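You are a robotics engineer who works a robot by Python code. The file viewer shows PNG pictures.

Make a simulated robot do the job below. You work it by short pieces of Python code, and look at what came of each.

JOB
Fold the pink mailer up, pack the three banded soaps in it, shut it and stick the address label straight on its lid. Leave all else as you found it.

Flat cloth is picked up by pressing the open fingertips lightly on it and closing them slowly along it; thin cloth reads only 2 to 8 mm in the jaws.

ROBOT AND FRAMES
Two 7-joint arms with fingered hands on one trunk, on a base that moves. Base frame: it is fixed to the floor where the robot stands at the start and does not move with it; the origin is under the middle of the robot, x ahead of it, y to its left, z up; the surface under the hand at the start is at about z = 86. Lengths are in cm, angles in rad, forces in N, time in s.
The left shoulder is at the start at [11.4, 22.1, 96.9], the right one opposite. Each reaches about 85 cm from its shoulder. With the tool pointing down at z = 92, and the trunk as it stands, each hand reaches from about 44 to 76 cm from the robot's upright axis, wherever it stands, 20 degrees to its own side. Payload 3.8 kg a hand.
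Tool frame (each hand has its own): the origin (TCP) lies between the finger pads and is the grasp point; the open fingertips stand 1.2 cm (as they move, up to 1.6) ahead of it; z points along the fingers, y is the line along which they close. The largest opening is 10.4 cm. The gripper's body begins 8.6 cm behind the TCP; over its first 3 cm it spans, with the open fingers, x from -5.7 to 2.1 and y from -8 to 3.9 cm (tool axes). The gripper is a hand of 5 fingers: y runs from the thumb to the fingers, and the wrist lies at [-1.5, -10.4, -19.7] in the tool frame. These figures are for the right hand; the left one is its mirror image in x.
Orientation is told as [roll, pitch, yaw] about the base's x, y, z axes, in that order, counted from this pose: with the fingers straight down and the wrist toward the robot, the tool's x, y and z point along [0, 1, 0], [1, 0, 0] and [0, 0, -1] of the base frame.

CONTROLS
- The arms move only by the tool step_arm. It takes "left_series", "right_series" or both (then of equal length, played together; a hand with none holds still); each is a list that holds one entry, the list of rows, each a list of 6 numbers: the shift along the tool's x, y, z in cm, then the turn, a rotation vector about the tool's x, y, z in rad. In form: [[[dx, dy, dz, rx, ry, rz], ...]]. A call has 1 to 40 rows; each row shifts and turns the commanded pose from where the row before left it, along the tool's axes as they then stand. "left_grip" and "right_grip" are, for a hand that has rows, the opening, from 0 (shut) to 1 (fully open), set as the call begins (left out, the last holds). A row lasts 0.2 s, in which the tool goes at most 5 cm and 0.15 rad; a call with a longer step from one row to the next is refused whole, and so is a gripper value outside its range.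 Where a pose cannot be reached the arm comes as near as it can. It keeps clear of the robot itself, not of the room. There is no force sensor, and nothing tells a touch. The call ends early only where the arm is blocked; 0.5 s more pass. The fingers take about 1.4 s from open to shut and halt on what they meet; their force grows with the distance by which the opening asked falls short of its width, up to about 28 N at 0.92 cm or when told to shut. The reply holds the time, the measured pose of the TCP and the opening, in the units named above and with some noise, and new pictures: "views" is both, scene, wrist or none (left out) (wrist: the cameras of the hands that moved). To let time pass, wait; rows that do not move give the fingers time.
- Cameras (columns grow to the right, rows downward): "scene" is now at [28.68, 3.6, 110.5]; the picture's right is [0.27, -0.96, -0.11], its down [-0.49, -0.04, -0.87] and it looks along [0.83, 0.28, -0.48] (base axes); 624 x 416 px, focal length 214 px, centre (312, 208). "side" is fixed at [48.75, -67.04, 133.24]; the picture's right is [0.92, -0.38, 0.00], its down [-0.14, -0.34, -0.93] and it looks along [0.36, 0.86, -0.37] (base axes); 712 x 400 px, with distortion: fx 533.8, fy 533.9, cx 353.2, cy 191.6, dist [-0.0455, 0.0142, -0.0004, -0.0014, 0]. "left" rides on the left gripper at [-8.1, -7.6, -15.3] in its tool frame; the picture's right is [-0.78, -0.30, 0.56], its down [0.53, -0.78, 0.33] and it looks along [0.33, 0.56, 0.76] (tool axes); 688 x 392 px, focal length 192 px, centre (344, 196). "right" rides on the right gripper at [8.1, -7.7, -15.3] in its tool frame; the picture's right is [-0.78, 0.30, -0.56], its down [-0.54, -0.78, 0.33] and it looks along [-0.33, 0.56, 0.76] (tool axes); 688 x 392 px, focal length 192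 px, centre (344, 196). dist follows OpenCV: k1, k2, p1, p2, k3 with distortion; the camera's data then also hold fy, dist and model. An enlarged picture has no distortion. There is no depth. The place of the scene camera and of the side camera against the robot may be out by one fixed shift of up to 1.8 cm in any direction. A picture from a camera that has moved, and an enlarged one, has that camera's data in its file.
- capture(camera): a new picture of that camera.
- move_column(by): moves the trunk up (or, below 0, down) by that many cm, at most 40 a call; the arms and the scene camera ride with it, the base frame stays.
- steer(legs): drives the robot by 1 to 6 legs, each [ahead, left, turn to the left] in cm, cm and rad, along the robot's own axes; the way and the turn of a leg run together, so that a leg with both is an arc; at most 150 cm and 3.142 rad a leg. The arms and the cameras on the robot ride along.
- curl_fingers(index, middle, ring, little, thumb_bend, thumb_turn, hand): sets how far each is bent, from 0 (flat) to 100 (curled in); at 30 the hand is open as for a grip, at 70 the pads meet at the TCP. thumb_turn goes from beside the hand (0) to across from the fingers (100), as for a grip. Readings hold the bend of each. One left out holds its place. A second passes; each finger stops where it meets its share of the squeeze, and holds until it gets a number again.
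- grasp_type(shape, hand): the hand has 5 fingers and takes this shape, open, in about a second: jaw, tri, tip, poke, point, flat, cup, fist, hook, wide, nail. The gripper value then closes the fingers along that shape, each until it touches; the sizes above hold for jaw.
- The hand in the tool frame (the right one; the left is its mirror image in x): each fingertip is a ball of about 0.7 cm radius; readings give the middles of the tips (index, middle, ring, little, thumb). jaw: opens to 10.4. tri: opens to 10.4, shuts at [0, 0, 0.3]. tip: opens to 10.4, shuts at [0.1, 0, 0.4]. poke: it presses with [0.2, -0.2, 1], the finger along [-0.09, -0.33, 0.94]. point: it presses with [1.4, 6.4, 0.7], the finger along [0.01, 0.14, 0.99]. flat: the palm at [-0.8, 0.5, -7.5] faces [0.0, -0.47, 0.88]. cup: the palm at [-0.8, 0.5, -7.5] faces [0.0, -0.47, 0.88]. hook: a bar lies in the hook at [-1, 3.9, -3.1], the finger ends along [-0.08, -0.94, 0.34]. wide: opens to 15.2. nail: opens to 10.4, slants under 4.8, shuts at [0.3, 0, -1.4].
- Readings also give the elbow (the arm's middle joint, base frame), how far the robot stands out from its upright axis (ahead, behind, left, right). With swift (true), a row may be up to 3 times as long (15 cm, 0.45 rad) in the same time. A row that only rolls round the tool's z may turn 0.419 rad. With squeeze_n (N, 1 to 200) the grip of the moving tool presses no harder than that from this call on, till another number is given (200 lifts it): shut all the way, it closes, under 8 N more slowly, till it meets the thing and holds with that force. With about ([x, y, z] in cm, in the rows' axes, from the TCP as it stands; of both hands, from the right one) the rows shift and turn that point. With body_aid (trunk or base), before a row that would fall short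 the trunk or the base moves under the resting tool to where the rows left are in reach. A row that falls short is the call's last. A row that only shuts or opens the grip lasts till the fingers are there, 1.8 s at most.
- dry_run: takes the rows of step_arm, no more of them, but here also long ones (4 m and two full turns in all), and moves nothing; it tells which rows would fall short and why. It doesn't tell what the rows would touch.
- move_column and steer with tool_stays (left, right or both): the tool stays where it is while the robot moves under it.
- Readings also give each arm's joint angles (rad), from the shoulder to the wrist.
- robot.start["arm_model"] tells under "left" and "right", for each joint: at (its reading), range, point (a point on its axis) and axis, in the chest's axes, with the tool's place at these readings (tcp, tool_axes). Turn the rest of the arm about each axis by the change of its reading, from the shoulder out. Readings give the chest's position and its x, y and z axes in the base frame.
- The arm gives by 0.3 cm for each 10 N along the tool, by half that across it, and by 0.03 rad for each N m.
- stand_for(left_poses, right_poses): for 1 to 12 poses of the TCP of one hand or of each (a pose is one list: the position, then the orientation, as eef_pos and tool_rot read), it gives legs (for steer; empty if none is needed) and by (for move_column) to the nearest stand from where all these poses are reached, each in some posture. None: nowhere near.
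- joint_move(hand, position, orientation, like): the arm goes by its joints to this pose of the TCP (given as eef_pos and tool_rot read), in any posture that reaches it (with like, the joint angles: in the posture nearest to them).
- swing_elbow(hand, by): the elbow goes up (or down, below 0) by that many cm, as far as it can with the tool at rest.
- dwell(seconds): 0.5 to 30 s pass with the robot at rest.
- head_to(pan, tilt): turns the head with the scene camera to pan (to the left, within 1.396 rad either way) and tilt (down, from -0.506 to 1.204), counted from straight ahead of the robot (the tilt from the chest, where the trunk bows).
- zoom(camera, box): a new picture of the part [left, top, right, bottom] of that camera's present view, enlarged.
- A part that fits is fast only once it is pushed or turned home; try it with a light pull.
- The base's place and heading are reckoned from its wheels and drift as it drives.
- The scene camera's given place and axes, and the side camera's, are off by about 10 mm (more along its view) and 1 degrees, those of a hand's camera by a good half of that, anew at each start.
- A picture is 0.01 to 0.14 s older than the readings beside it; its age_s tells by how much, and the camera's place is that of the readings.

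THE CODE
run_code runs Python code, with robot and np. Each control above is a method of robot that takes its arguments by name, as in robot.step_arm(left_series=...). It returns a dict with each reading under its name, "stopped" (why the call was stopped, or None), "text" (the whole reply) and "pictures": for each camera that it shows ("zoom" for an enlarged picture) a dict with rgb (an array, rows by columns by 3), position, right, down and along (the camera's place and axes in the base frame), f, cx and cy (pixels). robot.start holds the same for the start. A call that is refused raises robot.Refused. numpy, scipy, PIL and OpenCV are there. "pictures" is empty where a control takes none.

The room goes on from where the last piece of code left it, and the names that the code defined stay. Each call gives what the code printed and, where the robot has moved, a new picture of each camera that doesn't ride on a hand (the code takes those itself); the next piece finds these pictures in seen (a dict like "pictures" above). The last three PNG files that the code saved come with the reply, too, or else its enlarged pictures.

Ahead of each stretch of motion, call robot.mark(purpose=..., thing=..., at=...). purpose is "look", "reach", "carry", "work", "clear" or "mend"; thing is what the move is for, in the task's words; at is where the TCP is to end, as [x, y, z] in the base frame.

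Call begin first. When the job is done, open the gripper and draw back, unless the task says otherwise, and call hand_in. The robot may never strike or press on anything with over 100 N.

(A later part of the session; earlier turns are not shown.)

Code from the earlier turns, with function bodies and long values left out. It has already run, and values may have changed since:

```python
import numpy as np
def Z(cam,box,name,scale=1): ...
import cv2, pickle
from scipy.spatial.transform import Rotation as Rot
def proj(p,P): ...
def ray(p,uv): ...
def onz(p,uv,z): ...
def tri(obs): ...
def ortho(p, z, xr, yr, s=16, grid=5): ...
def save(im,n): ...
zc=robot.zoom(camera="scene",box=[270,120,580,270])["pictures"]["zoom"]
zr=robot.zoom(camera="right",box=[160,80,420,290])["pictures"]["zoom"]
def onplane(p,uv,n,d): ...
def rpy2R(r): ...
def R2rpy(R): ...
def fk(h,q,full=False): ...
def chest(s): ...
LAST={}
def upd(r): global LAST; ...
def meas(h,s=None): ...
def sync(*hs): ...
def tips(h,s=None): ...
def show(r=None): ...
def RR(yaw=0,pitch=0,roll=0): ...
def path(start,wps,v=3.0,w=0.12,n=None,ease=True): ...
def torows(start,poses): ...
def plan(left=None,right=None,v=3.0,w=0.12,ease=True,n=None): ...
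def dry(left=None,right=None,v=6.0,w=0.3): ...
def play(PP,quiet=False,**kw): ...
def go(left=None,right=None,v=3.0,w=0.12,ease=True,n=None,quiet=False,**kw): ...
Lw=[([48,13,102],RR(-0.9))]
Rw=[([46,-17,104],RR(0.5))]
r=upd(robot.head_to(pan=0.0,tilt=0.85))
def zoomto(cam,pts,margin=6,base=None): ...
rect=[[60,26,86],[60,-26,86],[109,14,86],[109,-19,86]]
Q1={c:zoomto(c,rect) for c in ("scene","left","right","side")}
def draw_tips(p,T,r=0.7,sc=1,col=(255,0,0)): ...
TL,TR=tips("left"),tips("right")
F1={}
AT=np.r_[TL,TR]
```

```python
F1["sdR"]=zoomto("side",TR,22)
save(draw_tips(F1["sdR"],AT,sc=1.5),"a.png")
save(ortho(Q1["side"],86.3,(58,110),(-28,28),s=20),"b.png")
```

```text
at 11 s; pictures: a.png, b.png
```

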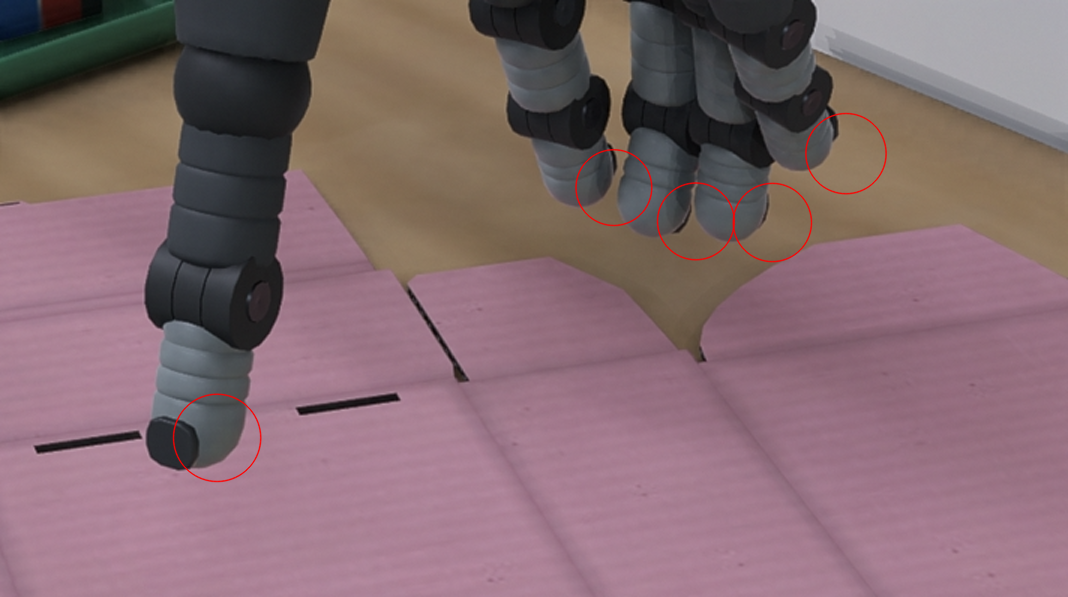

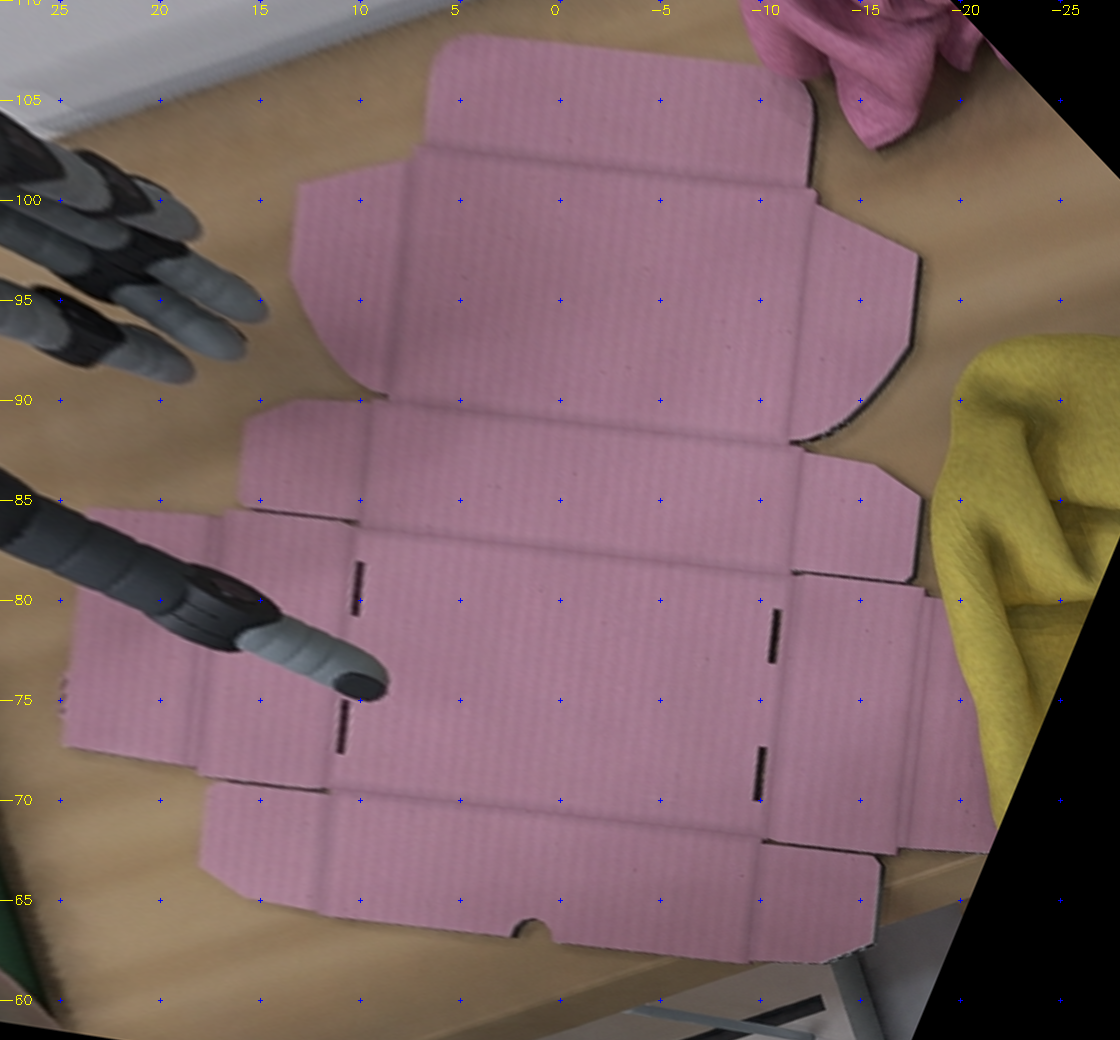

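```python
from scipy.optimize import least_squares
def corr(p,x):
    B=np.array([p["right"],p["down"],p["along"]]).T
    B2=B@Rot.from_rotvec(x[3:6]).as_matrix()
    q=dict(p); q["position"]=p["position"]+B@x[:3]; q["right"],q["down"],q["along"]=B2.T
    return q
def o2(uv): return np.array([110-uv[1]/20,28-uv[0]/20,86.3])
def o1(uv): return np.array([95-uv[1]/16,25-uv[0]/16,86.3])
FE={"scene":dict(LB=(345.5,586),LF=(325.5,728),RB=(777,645),RF=(758,787),tipF=(35,742),tipB=(67,498),wL=(298,171),wR=(935,254),notch=(515,932),eLF=(172,870),eRB=(932,503)),
"left":dict(LB=(387.5,579),LF=(370.5,717),RB=(810.5,630),RF=(793,769),tipF=(89,736),wR=(957,250),notch=(558,912),eLF=(222,855),eRB=(955,492)),
"right":dict(LB=(370,582),LF=(353,720),RB=(791,637),RF=(773.5,774),tipF=(68,735),tipB=(96,496),wL=(318,176),notch=(541,916),eLF=(205,859),eRB=(937,501)),
"side":dict(LB=(358,588),LF=(342.5,726),RB=(775,636),RF=(760,774),tipF=(63,745),wL=(298,184),wR=(918,256),notch=(533,919),eLF=(199,865),eRB=(920,496))}
FE0={"scene":(zc,dict(LB=(228.5,235),LF=(213,347),RB=(575,281),RF=(559.5,394),notch=(366,510),eLF=(90,460),eRB=(697,168))),
"right":(zr,dict(LB=(237,223),LF=(223.5,334),RB=(572.5,266),RF=(558.5,377),notch=(374,490),eLF=(106,445),eRB=(689,154)))}
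names=list(FE["scene"]); cams=["scene","side","left","right"]
OBS=[]
for c in cams:
    for k,uv in FE[c].items(): OBS.append((c,Q1[c],proj(Q1[c],o2(uv)),k,0))
for c,(p,d) in FE0.items():
    for k,uv in d.items(): OBS.append((c,p,proj(p,o1(uv)),k,1))
TOBS=[("scene",F1["scL"],(419,201),TL[0]),("scene",F1["scL"],(100,330),TL[4]),("scene",F1["scR"],(169,161),TR[0]),("scene",F1["scR"],(201,150),TR[1]),("scene",F1["scR"],(407,349),TR[4]),
("left",F1["l"],(362,42),TL[0]),("left",F1["l"],(335,62),TL[1]),("left",F1["l"],(303,76),TL[2]),("left",F1["l"],(449,322),TL[4]),
("right",F1["r"],(320,50),TR[0]),("right",F1["r"],(349,69),TR[1]),("right",F1["r"],(382,84),TR[2]),("right",F1["r"],(235,337),TR[4]),
("right",F1["rL"],(535,158),TL[0]),("left",F1["lR"],(159,121),TR[0]),
("side",F1["sdR"],np.array((578,172))/1.5,TR[0]),("side",F1["sdR"],np.array((653,202))/1.5,TR[1]),("side",F1["sdR"],np.array((730,205))/1.5,TR[2]),("side",F1["sdR"],np.array((800,138))/1.5,TR[3]),("side",F1["sdR"],np.array((198,426))/1.5,TR[4])]
def res(x):
    cc={c:x[6*i:6*i+6] for i,c in enumerate(cams)}; z=x[24]; dr=x[25:28]; pts=x[28:].reshape(-1,2); out=[]
    for c,p,uv,k,old in OBS:
        X=np.r_[pts[names.index(k)],z]
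        if old: X=X+np.array([dr[0]-dr[2]*X[1],dr[1]+dr[2]*(X[0]-26),0])
        q=corr(p,cc[c]); d=(X-q["position"])@q["along"]
        out+=list((proj(q,X)-uv)*d/p["f"]/(0.06 if not old else 0.1))
    for c,p,uv,X in TOBS:
        q=corr(p,cc[c]); d=(X-q["position"])@q["along"]
        out+=list((proj(q,X)-np.array(uv))*d/p["f"]/0.12)
    for c in cams:
        s=1.0 if c in("scene","side") else 0.45
        out+=list(cc[c][:3]/s)+list(cc[c][3:]/(0.015*(1 if s==1 else .6)))
    out+=[(z-86.3)/0.6,dr[0]/0.5,dr[1]/0.5,dr[2]/0.008]
    return np.array(out)
x0=np.r_[np.zeros(24),86.3,0,0,0,np.array([o2(FE["right"].get(k,FE["side"].get(k)))[:2] for k in names]).ravel()]
sol=least_squares(res,x0); x=sol.x
CC={c:x[6*i:6*i+6] for i,c in enumerate(cams)}
np.set_printoptions(precision=3,suppress=True,linewidth=160)
print(CC,"z",x[24],"drift",x[25:28],"rms",np.sqrt(np.mean(sol.fun**2)), "sd z",np.sqrt(np.linalg.inv(sol.jac.T@sol.jac)[24,24]))
BP=dict(zip(names,x[28:].reshape(-1,2))); print(BP)
print(sol.fun[2*len(OBS):2*len(OBS)+2*len(TOBS)].reshape(-1,2)*0.12)
```

```text
{'scene': array([ 1.7  , -0.374,  1.518,  0.002, -0.006, -0.003]), 'side': array([-0.097, -0.002, -1.823, -0.   ,  0.01 ,  0.012]), 'left': array([-0.099,  0.485, -0.536,  0.002, -0.002,  0.008]), 'right': array([ 0.27 , -0.144, -0.521, -0.01 ,  0.005, -0.003])} z 86.42915622647544 drift [-0.019  0.321  0.004] rms 0.6191741860122615 sd z 0.06786933930551875
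{'LB': array([80.976,  9.164]), 'LF': array([74.031, 10.079]), 'RB': array([ 78.207, -11.982]), 'RF': array([ 71.257, -11.064]), 'tipF': array([73.261, 24.271]), 'tipB': array([85.258, 22.81 ]), 'wL': array([101.305,  11.642]), 'wR': array([ 97.268, -19.555]), 'notch': array([64.14 ,  0.725]), 'eLF': array([67.1  , 17.553]), 'eRB': array([ 85.146, -19.428])}
[[-0.038  0.053]
 [-0.08   0.082]
 [ 0.091 -0.029]
 [ 0.136 -0.027]
 [-0.016 -0.066]
 [ 0.085  0.069]
 [ 0.041  0.108]
 [ 0.024  0.167]
 [-0.032 -0.163]
 [ 0.023  0.05 ]
 [-0.082  0.098]
 [-0.123  0.099]
 [ 0.036 -0.256]
 [ 0.033 -0.23 ]
 [-0.037 -0.354]
 [ 0.003  0.084]
 [ 0.096  0.116]
 [ 0.043  0.061]
 [ 0.051  0.042]
 [-0.032 -0.051]]
at 11 s; pictures: none, as the robot has not moved
```

```python
def cap(c): return corr(robot.capture(camera=c)["pictures"][c],CC[c])
def zm(c,pts,margin=6):
    base=cap(c); return corr(zoomto(c,pts,margin,base),CC[c])
BOX=dict(c=np.array([76.118,-0.951]),yaw=-0.130); ZT=86.43
def BR(): return Rot.from_rotvec([0,0,BOX["yaw"]]).as_matrix()
def B(*a):
    a=np.array(a[0] if len(a)==1 else a,float)
    return a@BR().T+np.r_[BOX["c"],ZT]
def toB(P): return (np.asarray(P,float)-np.r_[BOX["c"],ZT])@BR()
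def orthoB(p,z=0,xr=(-15,34),yr=(-27,27),s=22,grid=2):
    xs=xr[1]-(np.arange(int((xr[1]-xr[0])*s))+.5)/s; ys=yr[1]-(np.arange(int((yr[1]-yr[0])*s))+.5)/s
    X,Y=np.meshgrid(xs,ys,indexing='ij'); P=B(np.stack([X,Y,np.full_like(X,z)],-1))
    uv=proj(p,P).astype(np.float32); uv[((P-p["position"])@p["along"])<=0]=-100
    im=cv2.remap(np.ascontiguousarray(p["rgb"]),uv[...,0]-0.5,uv[...,1]-0.5,cv2.INTER_CUBIC)
    if grid:
        for x in range(int(np.ceil(xr[0]/grid)*grid),int(xr[1])+1,grid):
            r=int((xr[1]-x)*s); cv2.putText(im,str(x),(2,r+4),0,0.4,(255,255,0),1)
            for y in range(int(np.ceil(yr[0]/grid)*grid),int(yr[1])+1,grid):
                cv2.drawMarker(im,(int((yr[1]-y)*s),r),(0,0,255),cv2.MARKER_CROSS,3,1)
        for y in range(int(np.ceil(yr[0]/grid)*grid),int(yr[1])+1,grid):
            cv2.putText(im,str(y),(int((yr[1]-y)*s)-8,12),0,0.4,(255,255,0),1)
    return im
p=zm("scene",B([[-15,0,0],[-15,27,0],[15,27,0],[15,0,0]]),2); save(orthoB(p,0,(-15,15),(-1,27),s=40,grid=1),"a.png")
p=zm("scene",B([[10,-18,0],[10,18,0],[33,18,0],[33,-18,0]]),2); save(orthoB(p,0,(10,34),(-18,18),s=36,grid=1),"b.png")
p=zm("side",B([[-14,-18,0],[-14,-2,0],[14,-18,0],[14,-2,0]]),2); save(orthoB(p,0,(-15,15),(-24,0),s=40,grid=1),"c.png")
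```

```text
at 11 s; pictures: a.png, b.png, c.png
```

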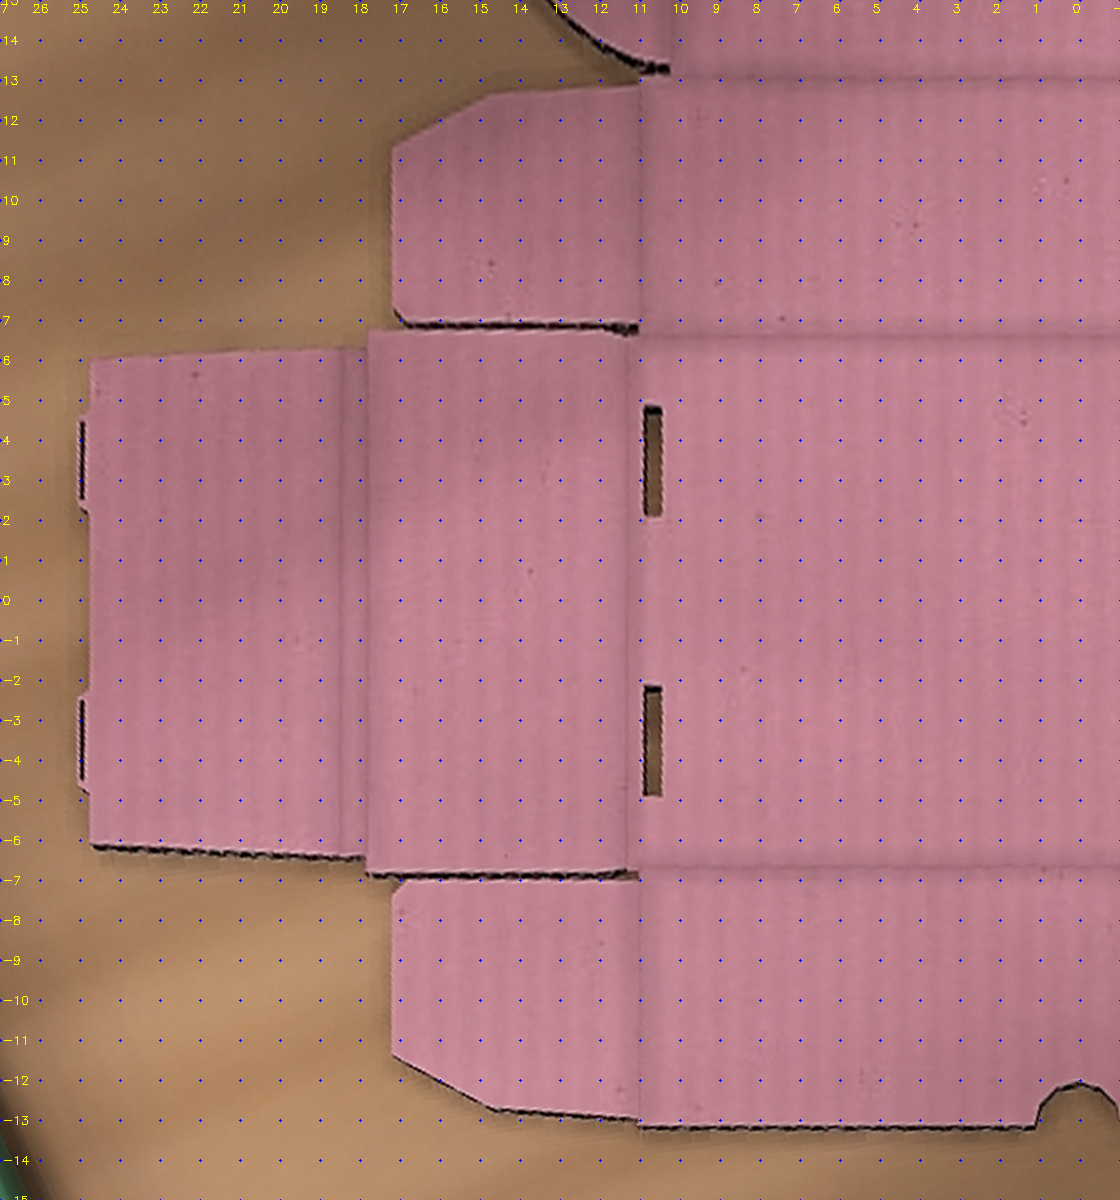

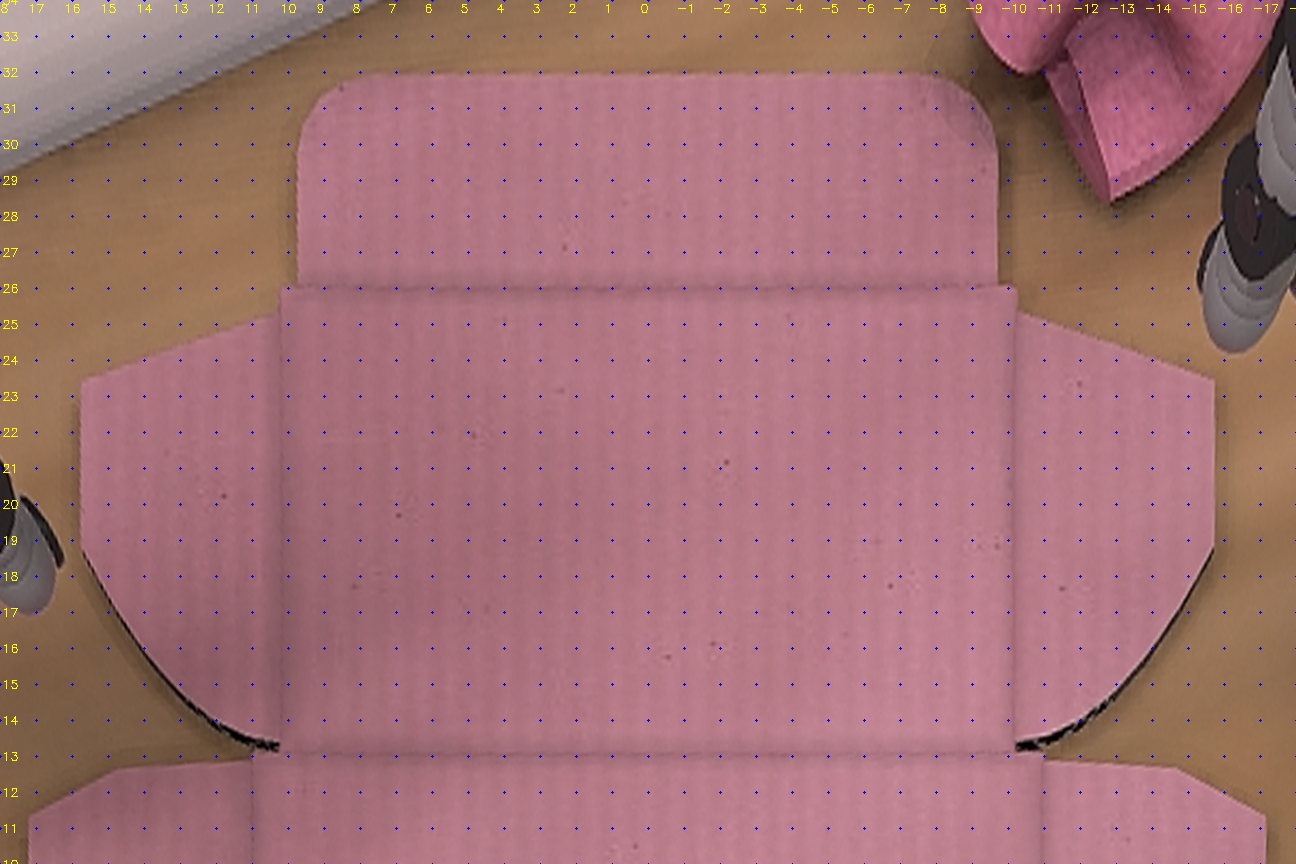

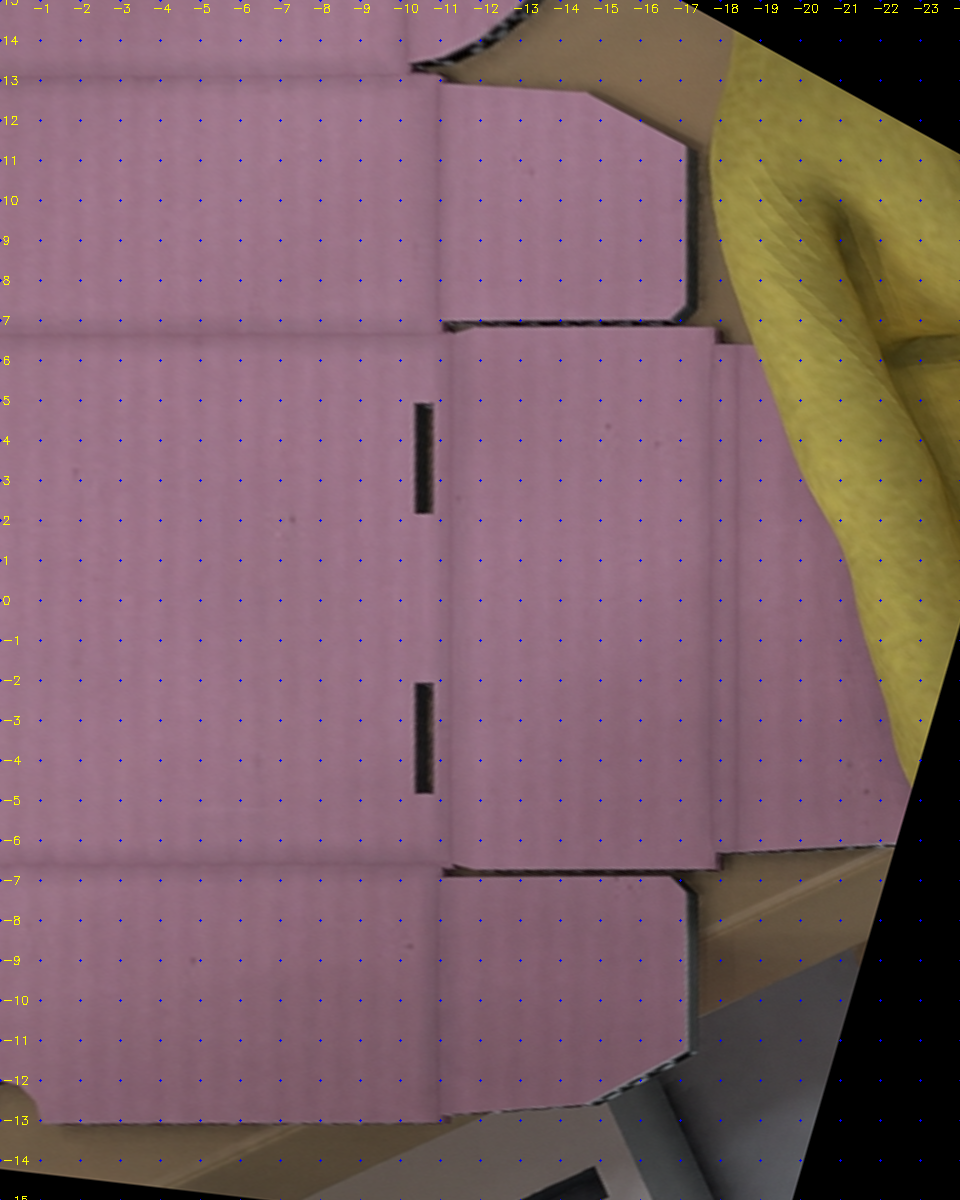

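```python
def hinge(T,p,a,ang):
    Ri=Rot.from_rotvec(np.array(a,float)*np.radians(ang)).as_matrix(); M=np.eye(4); M[:3,:3]=Ri; M[:3,3]=np.array(p)-Ri@np.array(p,float); return T@M
ANG0=dict(F=0,Bk=0,eFL=0,eFR=0,eBL=0,eBR=0,oL=0,oR=0,sL=0,sR=0,iL=0,iR=0,lid=0,wL=0,wR=0,flap=0)
ANG=dict(ANG0)
def frames(A):
    I=np.eye(4); T={"base":I}
    T["F"]=hinge(I,(-6.62,0,0),(0,1,0),A["F"]); T["Bk"]=hinge(I,(6.62,0,0),(0,-1,0),A["Bk"])
    T["lid"]=hinge(T["Bk"],(13.1,0,0),(0,-1,0),A["lid"]); T["flap"]=hinge(T["lid"],(26,0,0),(0,-1,0),A["flap"])
    for n,s in(("L",1),("R",-1)):
        T["eF"+n]=hinge(T["F"],(0,11*s,0),(s,0,0),A["eF"+n]); T["eB"+n]=hinge(T["Bk"],(0,11*s,0),(s,0,0),A["eB"+n])
        T["o"+n]=hinge(I,(0,11.33*s,0),(s,0,0),A["o"+n]); T["s"+n]=hinge(T["o"+n],(0,17.8*s,0),(s,0,0),A["s"+n]); T["i"+n]=hinge(T["s"+n],(0,18.48*s,0),(s,0,0),A["i"+n])
        T["w"+n]=hinge(T["lid"],(0,10.2*s,0),(s,0,0),A["w"+n])
    return T
POLY={"base":[(-6.62,-11.33),(-6.62,11.33),(6.62,11.33),(6.62,-11.33)],
"F":[(-6.62,-11),(-6.62,11),(-13.1,11),(-13.1,1.05),(-12.4,.75),(-12.05,0),(-12.4,-.75),(-13.1,-1.05),(-13.1,-11)],"Bk":[(6.62,-11),(6.62,11),(13.1,11),(13.1,-11)],
"lid":[(13.1,-10.2),(13.1,10.2),(26,10.2),(26,-10.2)],"flap":[(26,-9.72),(26,9.72),(30,9.72),(31.4,9.1),(32,7.7),(32,-7.7),(31.4,-9.1),(30,-9.72)]}
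for n,s in(("L",1),("R",-1)):
    e=[(6.92,11),(12.9,11),(12.65,14.7),(11.3,17.2),(7.3,17.2),(6.92,16.8)]
    POLY["eB"+n]=[(a,b*s) for a,b in e]; POLY["eF"+n]=[(-a,b*s) for a,b in e]
    POLY["o"+n]=[(-6.8,11.33*s),(6.8,11.33*s),(6.8,17.8*s),(-6.8,17.8*s)]
    POLY["s"+n]=[(-6.35,17.8*s),(6.35,17.8*s),(6.35,18.48*s),(-6.35,18.48*s)]
    POLY["i"+n]=[(-6.35,18.48*s),(6.35,18.48*s),(6.05,24.78*s),(-6.05,24.78*s)]
    POLY["w"+n]=[(a,b*s) for a,b in [(13.35,10.2),(13.6,11.3),(14.3,12.3),(16,13.9),(18.8,15.75),(23.4,15.75),(25.35,10.2)]]
def PT(panel,X,Y,Zz=0,A=None):
    return (frames({**ANG,**(A or {})})[panel]@np.array([X,Y,Zz,1.]))[:3]
def panels(A=None):
    T=frames({**ANG,**(A or {})})
    return {k:(np.c_[np.array(v),np.zeros(len(v)),np.ones(len(v))]@T[k].T)[:,:3] for k,v in POLY.items()}
def overlay(p,A=None,sc=2,only=None,T=None,col=(0,255,0)):
    im=cv2.resize(p["rgb"],None,fx=sc,fy=sc,interpolation=cv2.INTER_CUBIC)
    for k,v in panels(A).items():
        if only is not None and k not in only: continue
        W=B(v)
        if (((W-p["position"])@p["along"])<=1).any(): continue
        cv2.polylines(im,[np.round(proj(p,W)*sc*8).astype(np.int32)],True,col,1,cv2.LINE_AA,3)
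    for t in (T if T is not None else []):
        uv=proj(p,t)*sc; d=(t-p["position"])@p["along"]
        if d>0 and abs(uv).max()<5000: cv2.circle(im,(int(uv[0]*8),int(uv[1]*8)),int(8*sc*0.7*p["f"]/d),(255,255,0),1,cv2.LINE_AA,3)
    return im
rs=[robot.capture(camera="left") for i in range(6)]
print(rs[0]["text"],rs[0].keys())
print(np.array([r["pictures"]["left"]["position"] for r in rs]))
dry([(B(1,4,1.5),RR(-1.45))])
save(overlay(zm("scene",B([[-14,26,0],[-14,-26,0],[32,10,0],[32,-10,0]])),T=np.r_[tips("left"),tips("right")]),"a.png")
```

```text
taken dict_keys(['stopped', 'text', 'taken', 'pictures'])
[[ 62.82  15.06 117.38]
 [ 62.82  15.06 117.38]
 [ 62.82  15.06 117.38]
 [ 62.82  15.06 117.38]
 [ 62.82  15.06 117.38]
 [ 62.82  15.06 117.38]]
every row is in reach
left fingertips at the last pose, as now bent (base frame): [[77.7, -3.0, 87.7], [79.4, -2.8, 87.6], [81.1, -2.7, 88.0], [82.5, -2.3, 89.9], [76.9, 8.7, 87.8]]
at 11 s; pictures: scene, side, a.png
```

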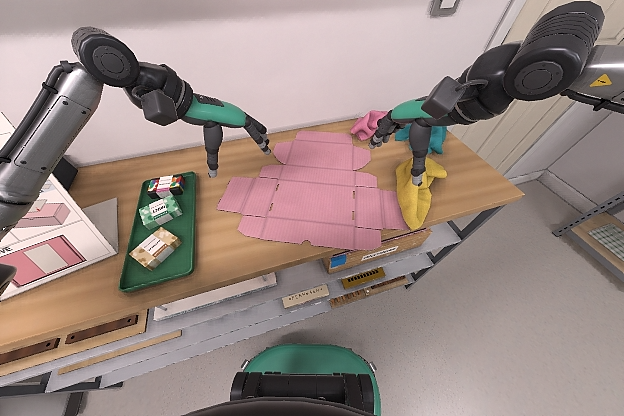

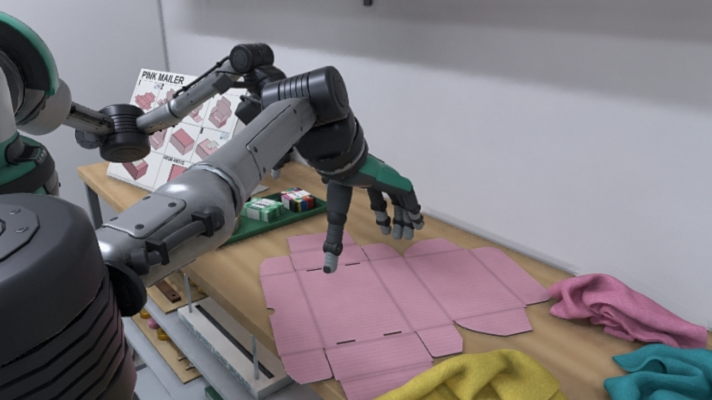

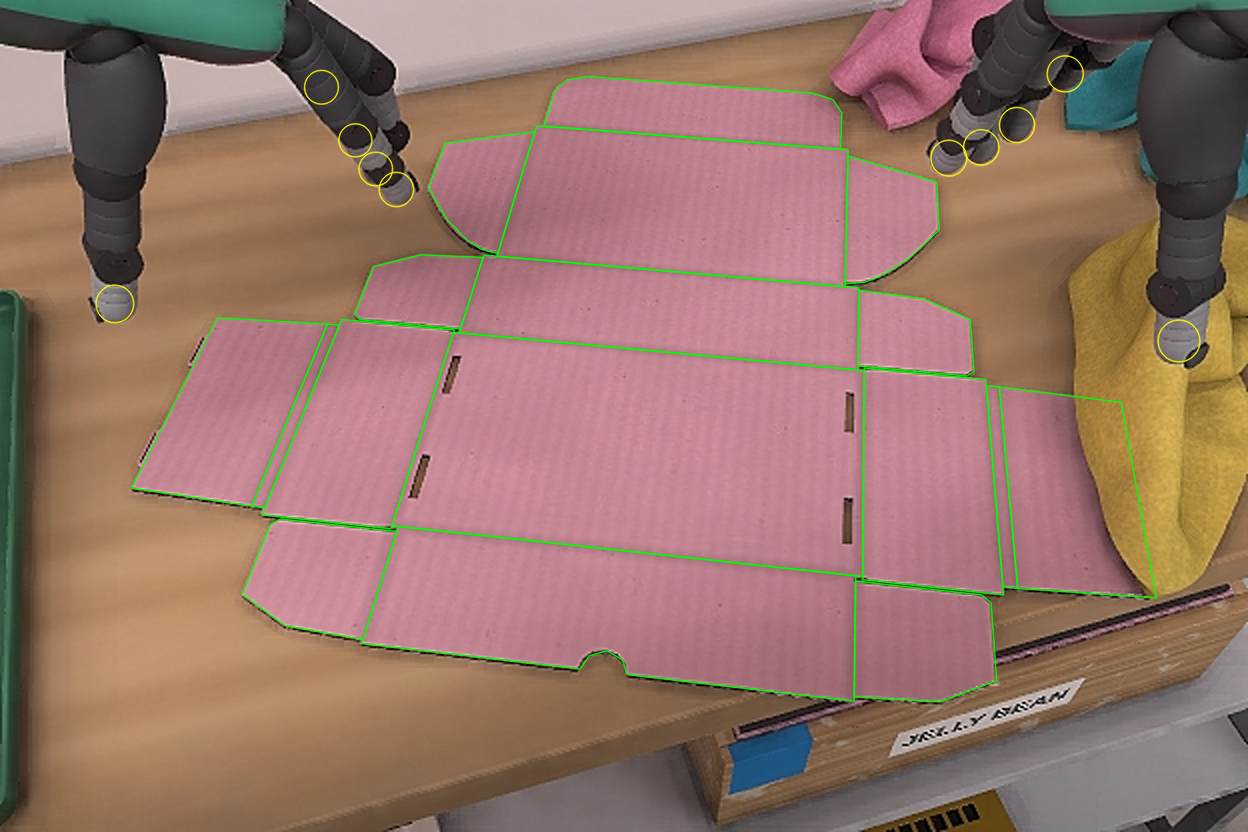

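```python
def RB(yaw=0,pitch=0,roll=0): return BR()@RR(np.radians(yaw),np.radians(pitch),np.radians(roll))
Rh=RB(-85,-0.7)
robot.mark(purpose="reach",thing="pink mailer",at=B(1,3.5,0.9).tolist())
r=go(left=[(B(1,4.5,6),RB(-78,-0.7)),(B(1,3.5,1.9),Rh)],v=3)
r=go(left=[(B(1,3.5,0.85),Rh)],v=0.4,ease=False)
print(toB(tips("left")))
save(overlay(zm("side",tips("left"),25),T=tips("left"),sc=1.5),"a.png")
```

```text
t 12.8 stopped: None
left [77.42, 2.47, 88.24] [-0.001, -0.01, -1.613] err [-0.14  0.08 -0.09] gap 10.39 bend [30.0, 30.0, 30.0, 30.0, 30.0, 97.0] elbow [51.47, 30.04, 104.32] q [0.91, 0.31, -0.8, 1.28, 1.31, -1.38, -1.0]
right [71.55, -16.18, 104.0] [0.003, -0.006, 0.495] err [ 0.03 -0.13 -0.08] gap 10.37 bend [30.0, 30.0, 30.0, 30.0, 30.0, 97.0] elbow [41.83, -47.42, 120.87] q [1.53, 1.21, -1.39, 2.16, -1.87, 1.08, -2.62]
t 13.7 stopped: None
left [77.53, 2.36, 87.39] [0.001, -0.013, -1.611] err [-0.03 -0.03  0.11] gap 10.32 bend [30.0, 30.0, 30.0, 30.0, 30.0, 97.0] elbow [51.51, 30.02, 104.22] q [0.9, 0.31, -0.8, 1.26, 1.3, -1.37, -1.02]
right [71.53, -16.17, 104.01] [0.005, -0.003, 0.491] err [ 0.01 -0.12 -0.07] gap 10.37 bend [30.0, 30.0, 30.0, 30.0, 30.0, 97.0] elbow [41.62, -47.38, 120.75] q [1.53, 1.21, -1.39, 2.16, -1.87, 1.08, -2.62]
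[[ 0.84  -2.433  0.686]
 [ 2.576 -2.318  0.648]
 [ 4.267 -2.251  1.061]
 [ 5.77  -1.79   2.908]
 [ 0.387  9.284  0.654]]
at 14 s; pictures: scene, side, a.png
```

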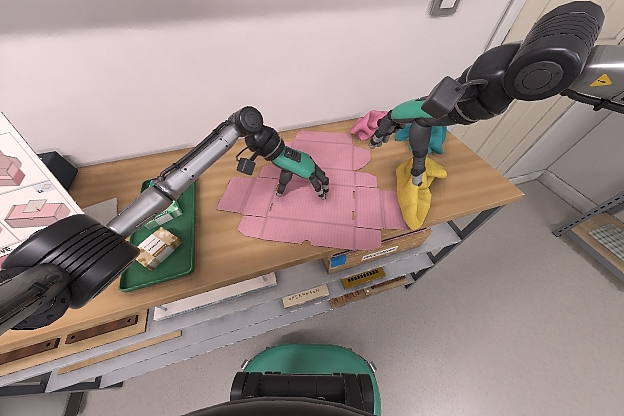

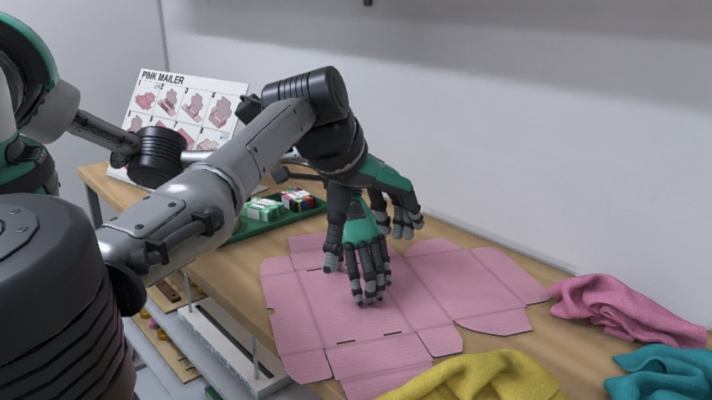

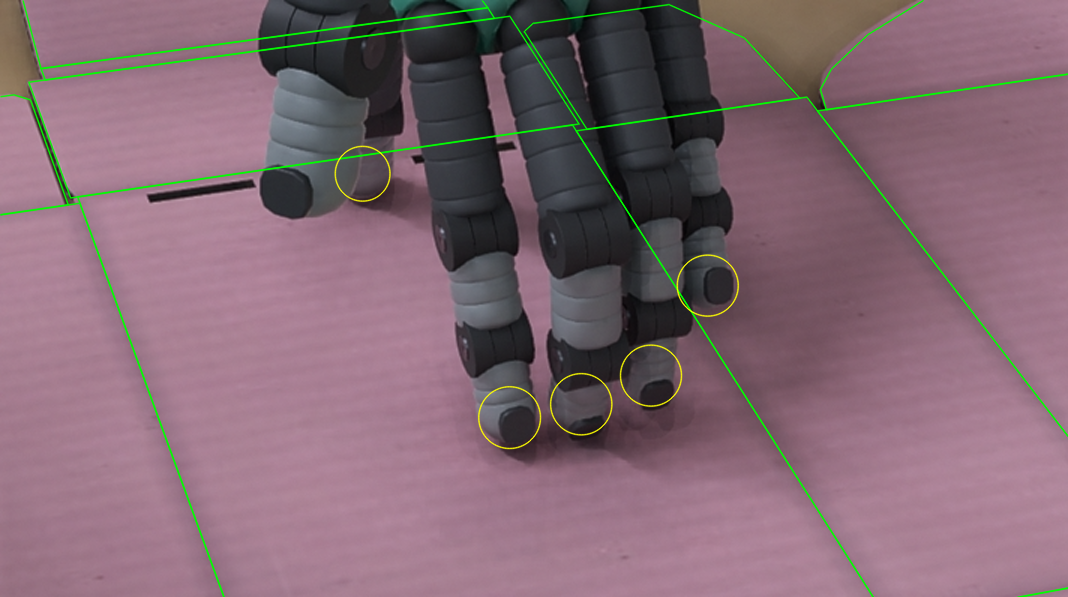

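```python
robot.mark(purpose="work",thing="pink mailer (slide it clear of the cloth)",at=B(-2,6.8,0.78).tolist())
r=go(left=[(B(1,3.5,0.78),Rh),(B(-2,6.8,0.78),Rh)],v=1.0)
BOX["c"]=B(-3,3.3,0)[:2]
print(BOX,toB(tips("left")))
def look(cam="scene",pts=None,name="a.png",sc=2,A=None,margin=6,only=None):
    pts=B([[-14,26,0],[-14,-26,0],[32,10,0],[32,-10,0]]) if pts is None else pts
    p=zm(cam,pts,margin); save(overlay(p,A,sc,only,T=np.r_[tips("left"),tips("right")]),name); return p
p=look()
```

```text
t 15.4 stopped: None
left [74.75, 5.93, 87.38] [0.002, -0.014, -1.61] err [-0.27 -0.12  0.17] gap 10.39 bend [30.0, 30.0, 30.0, 30.0, 30.0, 97.0] elbow [49.04, 33.77, 102.94] q [0.81, 0.44, -0.76, 1.45, 1.33, -1.38, -1.0]
right [71.53, -16.19, 104.0] [0.005, -0.003, 0.491] err [ 0.01 -0.14 -0.08] gap 10.37 bend [30.0, 30.0, 30.0, 30.0, 30.0, 97.0] elbow [41.64, -47.49, 121.17] q [1.53, 1.21, -1.39, 2.16, -1.87, 1.08, -2.62]
{'c': array([73.571,  2.71 ]), 'yaw': -0.13} [[ 0.627 -2.554  0.681]
 [ 2.363 -2.437  0.645]
 [ 4.053 -2.368  1.059]
 [ 5.554 -1.904  2.908]
 [ 0.162  9.162  0.638]]
at 15 s; pictures: scene, side, a.png
```

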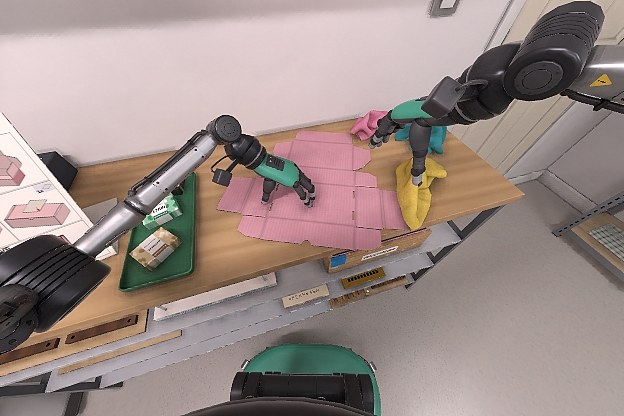

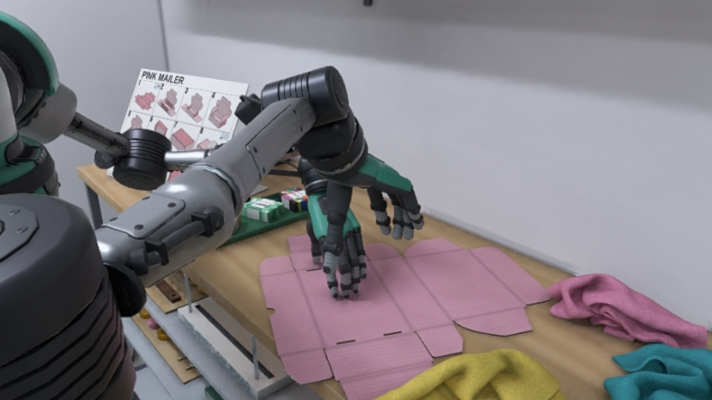

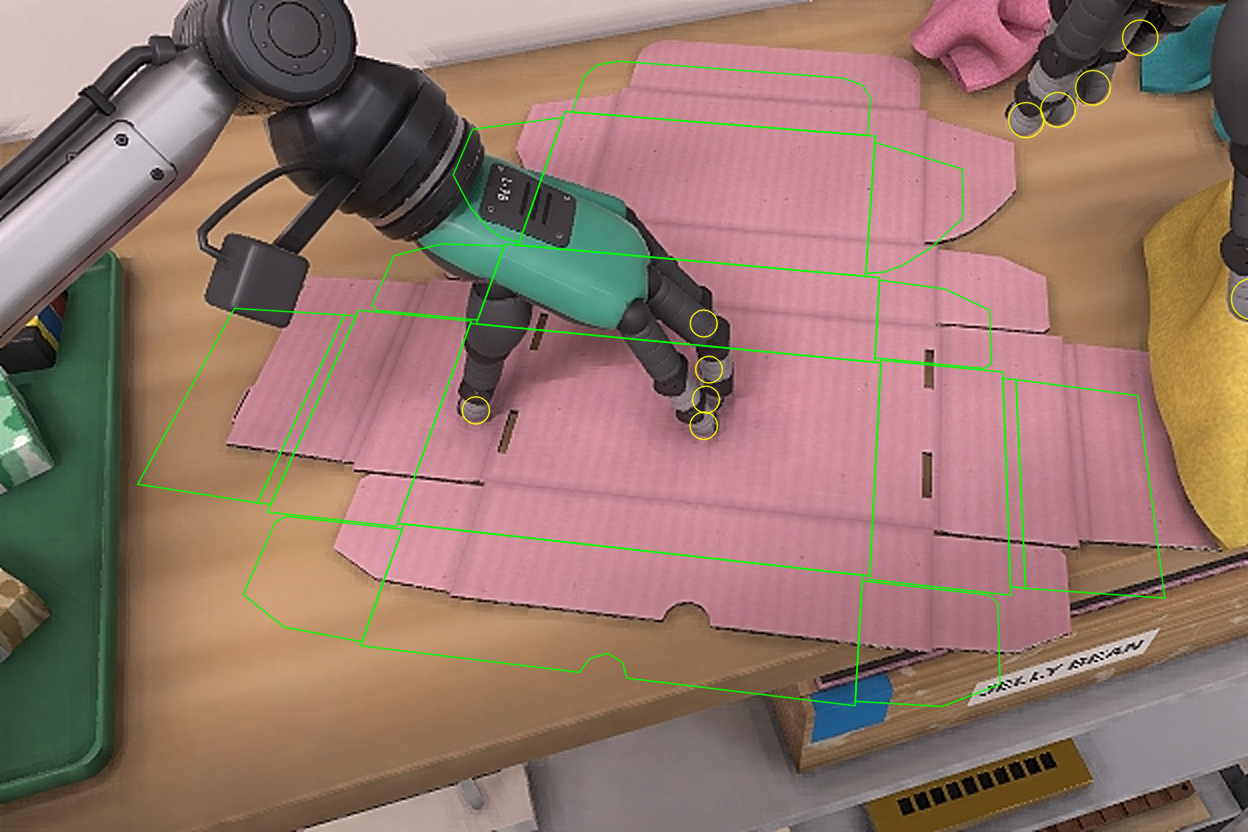

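```python
BOX["c"]=np.array([76.118,-0.951])
print(LAST["left_fingertips"],LAST["left_bend"])
T=tips("left")
for c,n,m in (("side","a.png",14),("scene","b.png",10),("right","c.png",14)):
    p=zm(c,T[:3],m); save(cv2.resize(p["rgb"],None,fx=1.6,fy=1.6,interpolation=cv2.INTER_CUBIC),n)
```

```text
[[-0.66, 5.86, 0.35], [1.08, 5.9, 0.39], [2.77, 5.99, -0.02], [4.31, 5.69, -1.87], [-0.06, -5.85, 0.23]] [30.0, 30.0, 30.0, 30.0, 30.0, 97.0]
at 15 s; pictures: a.png, b.png, c.png
```

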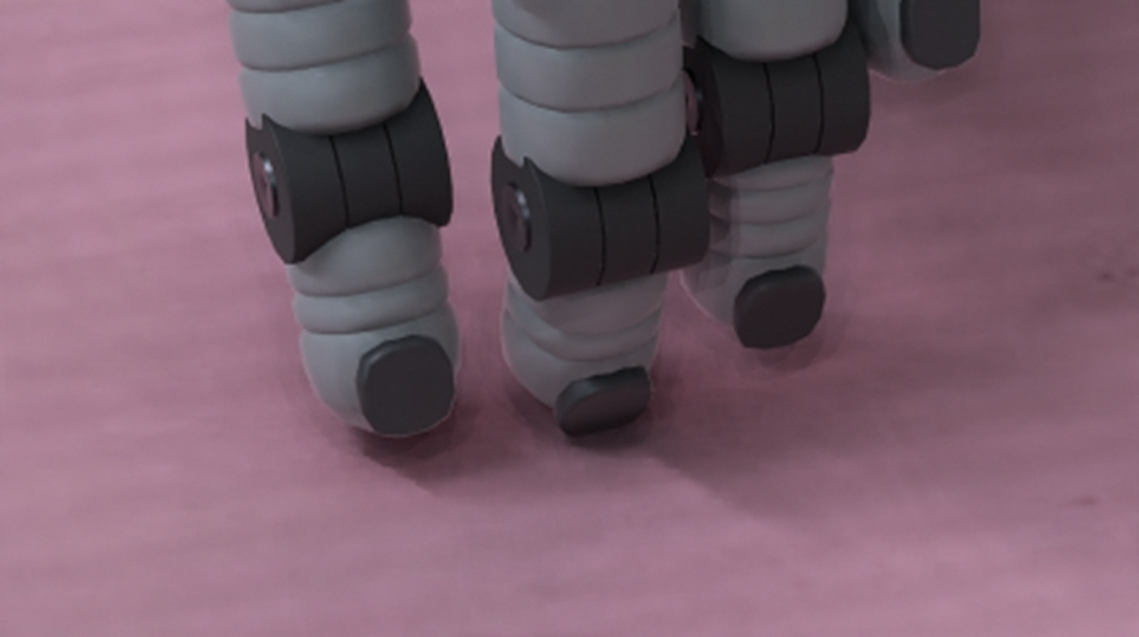

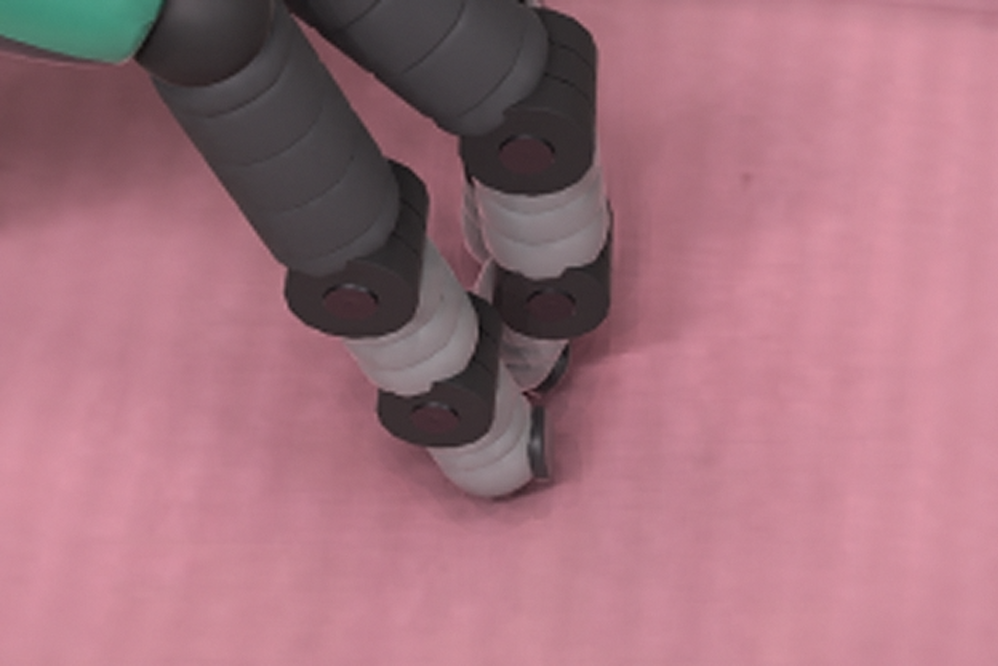

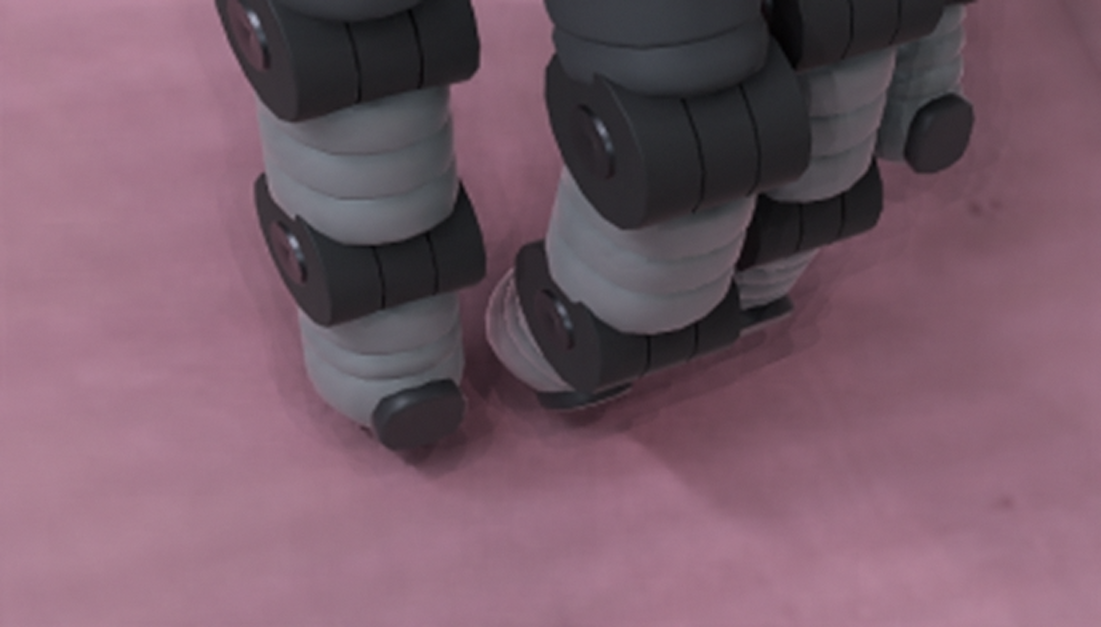

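```python
robot.mark(purpose="mend",thing="pink mailer (set the pads on its floor)",at=B(2.5,3,0.8).tolist())
go(left=[(B(-1,6,3.2),Rh),(B(2.5,3,3.2),Rh)],v=2.0,quiet=True)
r=upd(robot.grasp_type(shape="tip",hand="left")); show(r)
print(r["left_fingertips"])
p=look("scene",np.r_[tips("left"),B([[0,10,14]])],"a.png",margin=15)
p=look("side",tips("left"),"b.png",margin=25,sc=1.5)
```

```text
t 17.7 stopped: None
left [78.95, 1.76, 89.62] [0.001, -0.011, -1.611] err [-0.04  0.06 -0.01] gap 10.34 bend [30.0, 90.0, 94.0, 93.0, 30.0, 97.0] elbow [52.64, 28.75, 105.28] q [0.96, 0.27, -0.79, 1.21, 1.3, -1.4, -1.01]
right [71.55, -16.17, 104.0] [0.003, -0.003, 0.493] err [ 0.03 -0.12 -0.08] gap 10.37 bend [30.0, 30.0, 30.0, 30.0, 30.0, 97.0] elbow [41.67, -47.53, 120.88] q [1.53, 1.21, -1.39, 2.16, -1.87, 1.08, -2.62]
[[-0.01, 5.81, 0.33], [0.91, -0.37, -4.19], [2.5, -0.68, -5.35], [3.63, -0.83, -5.64], [-0.06, -5.85, 0.23]]
at 18 s; pictures: scene, side, a.png, b.png
```

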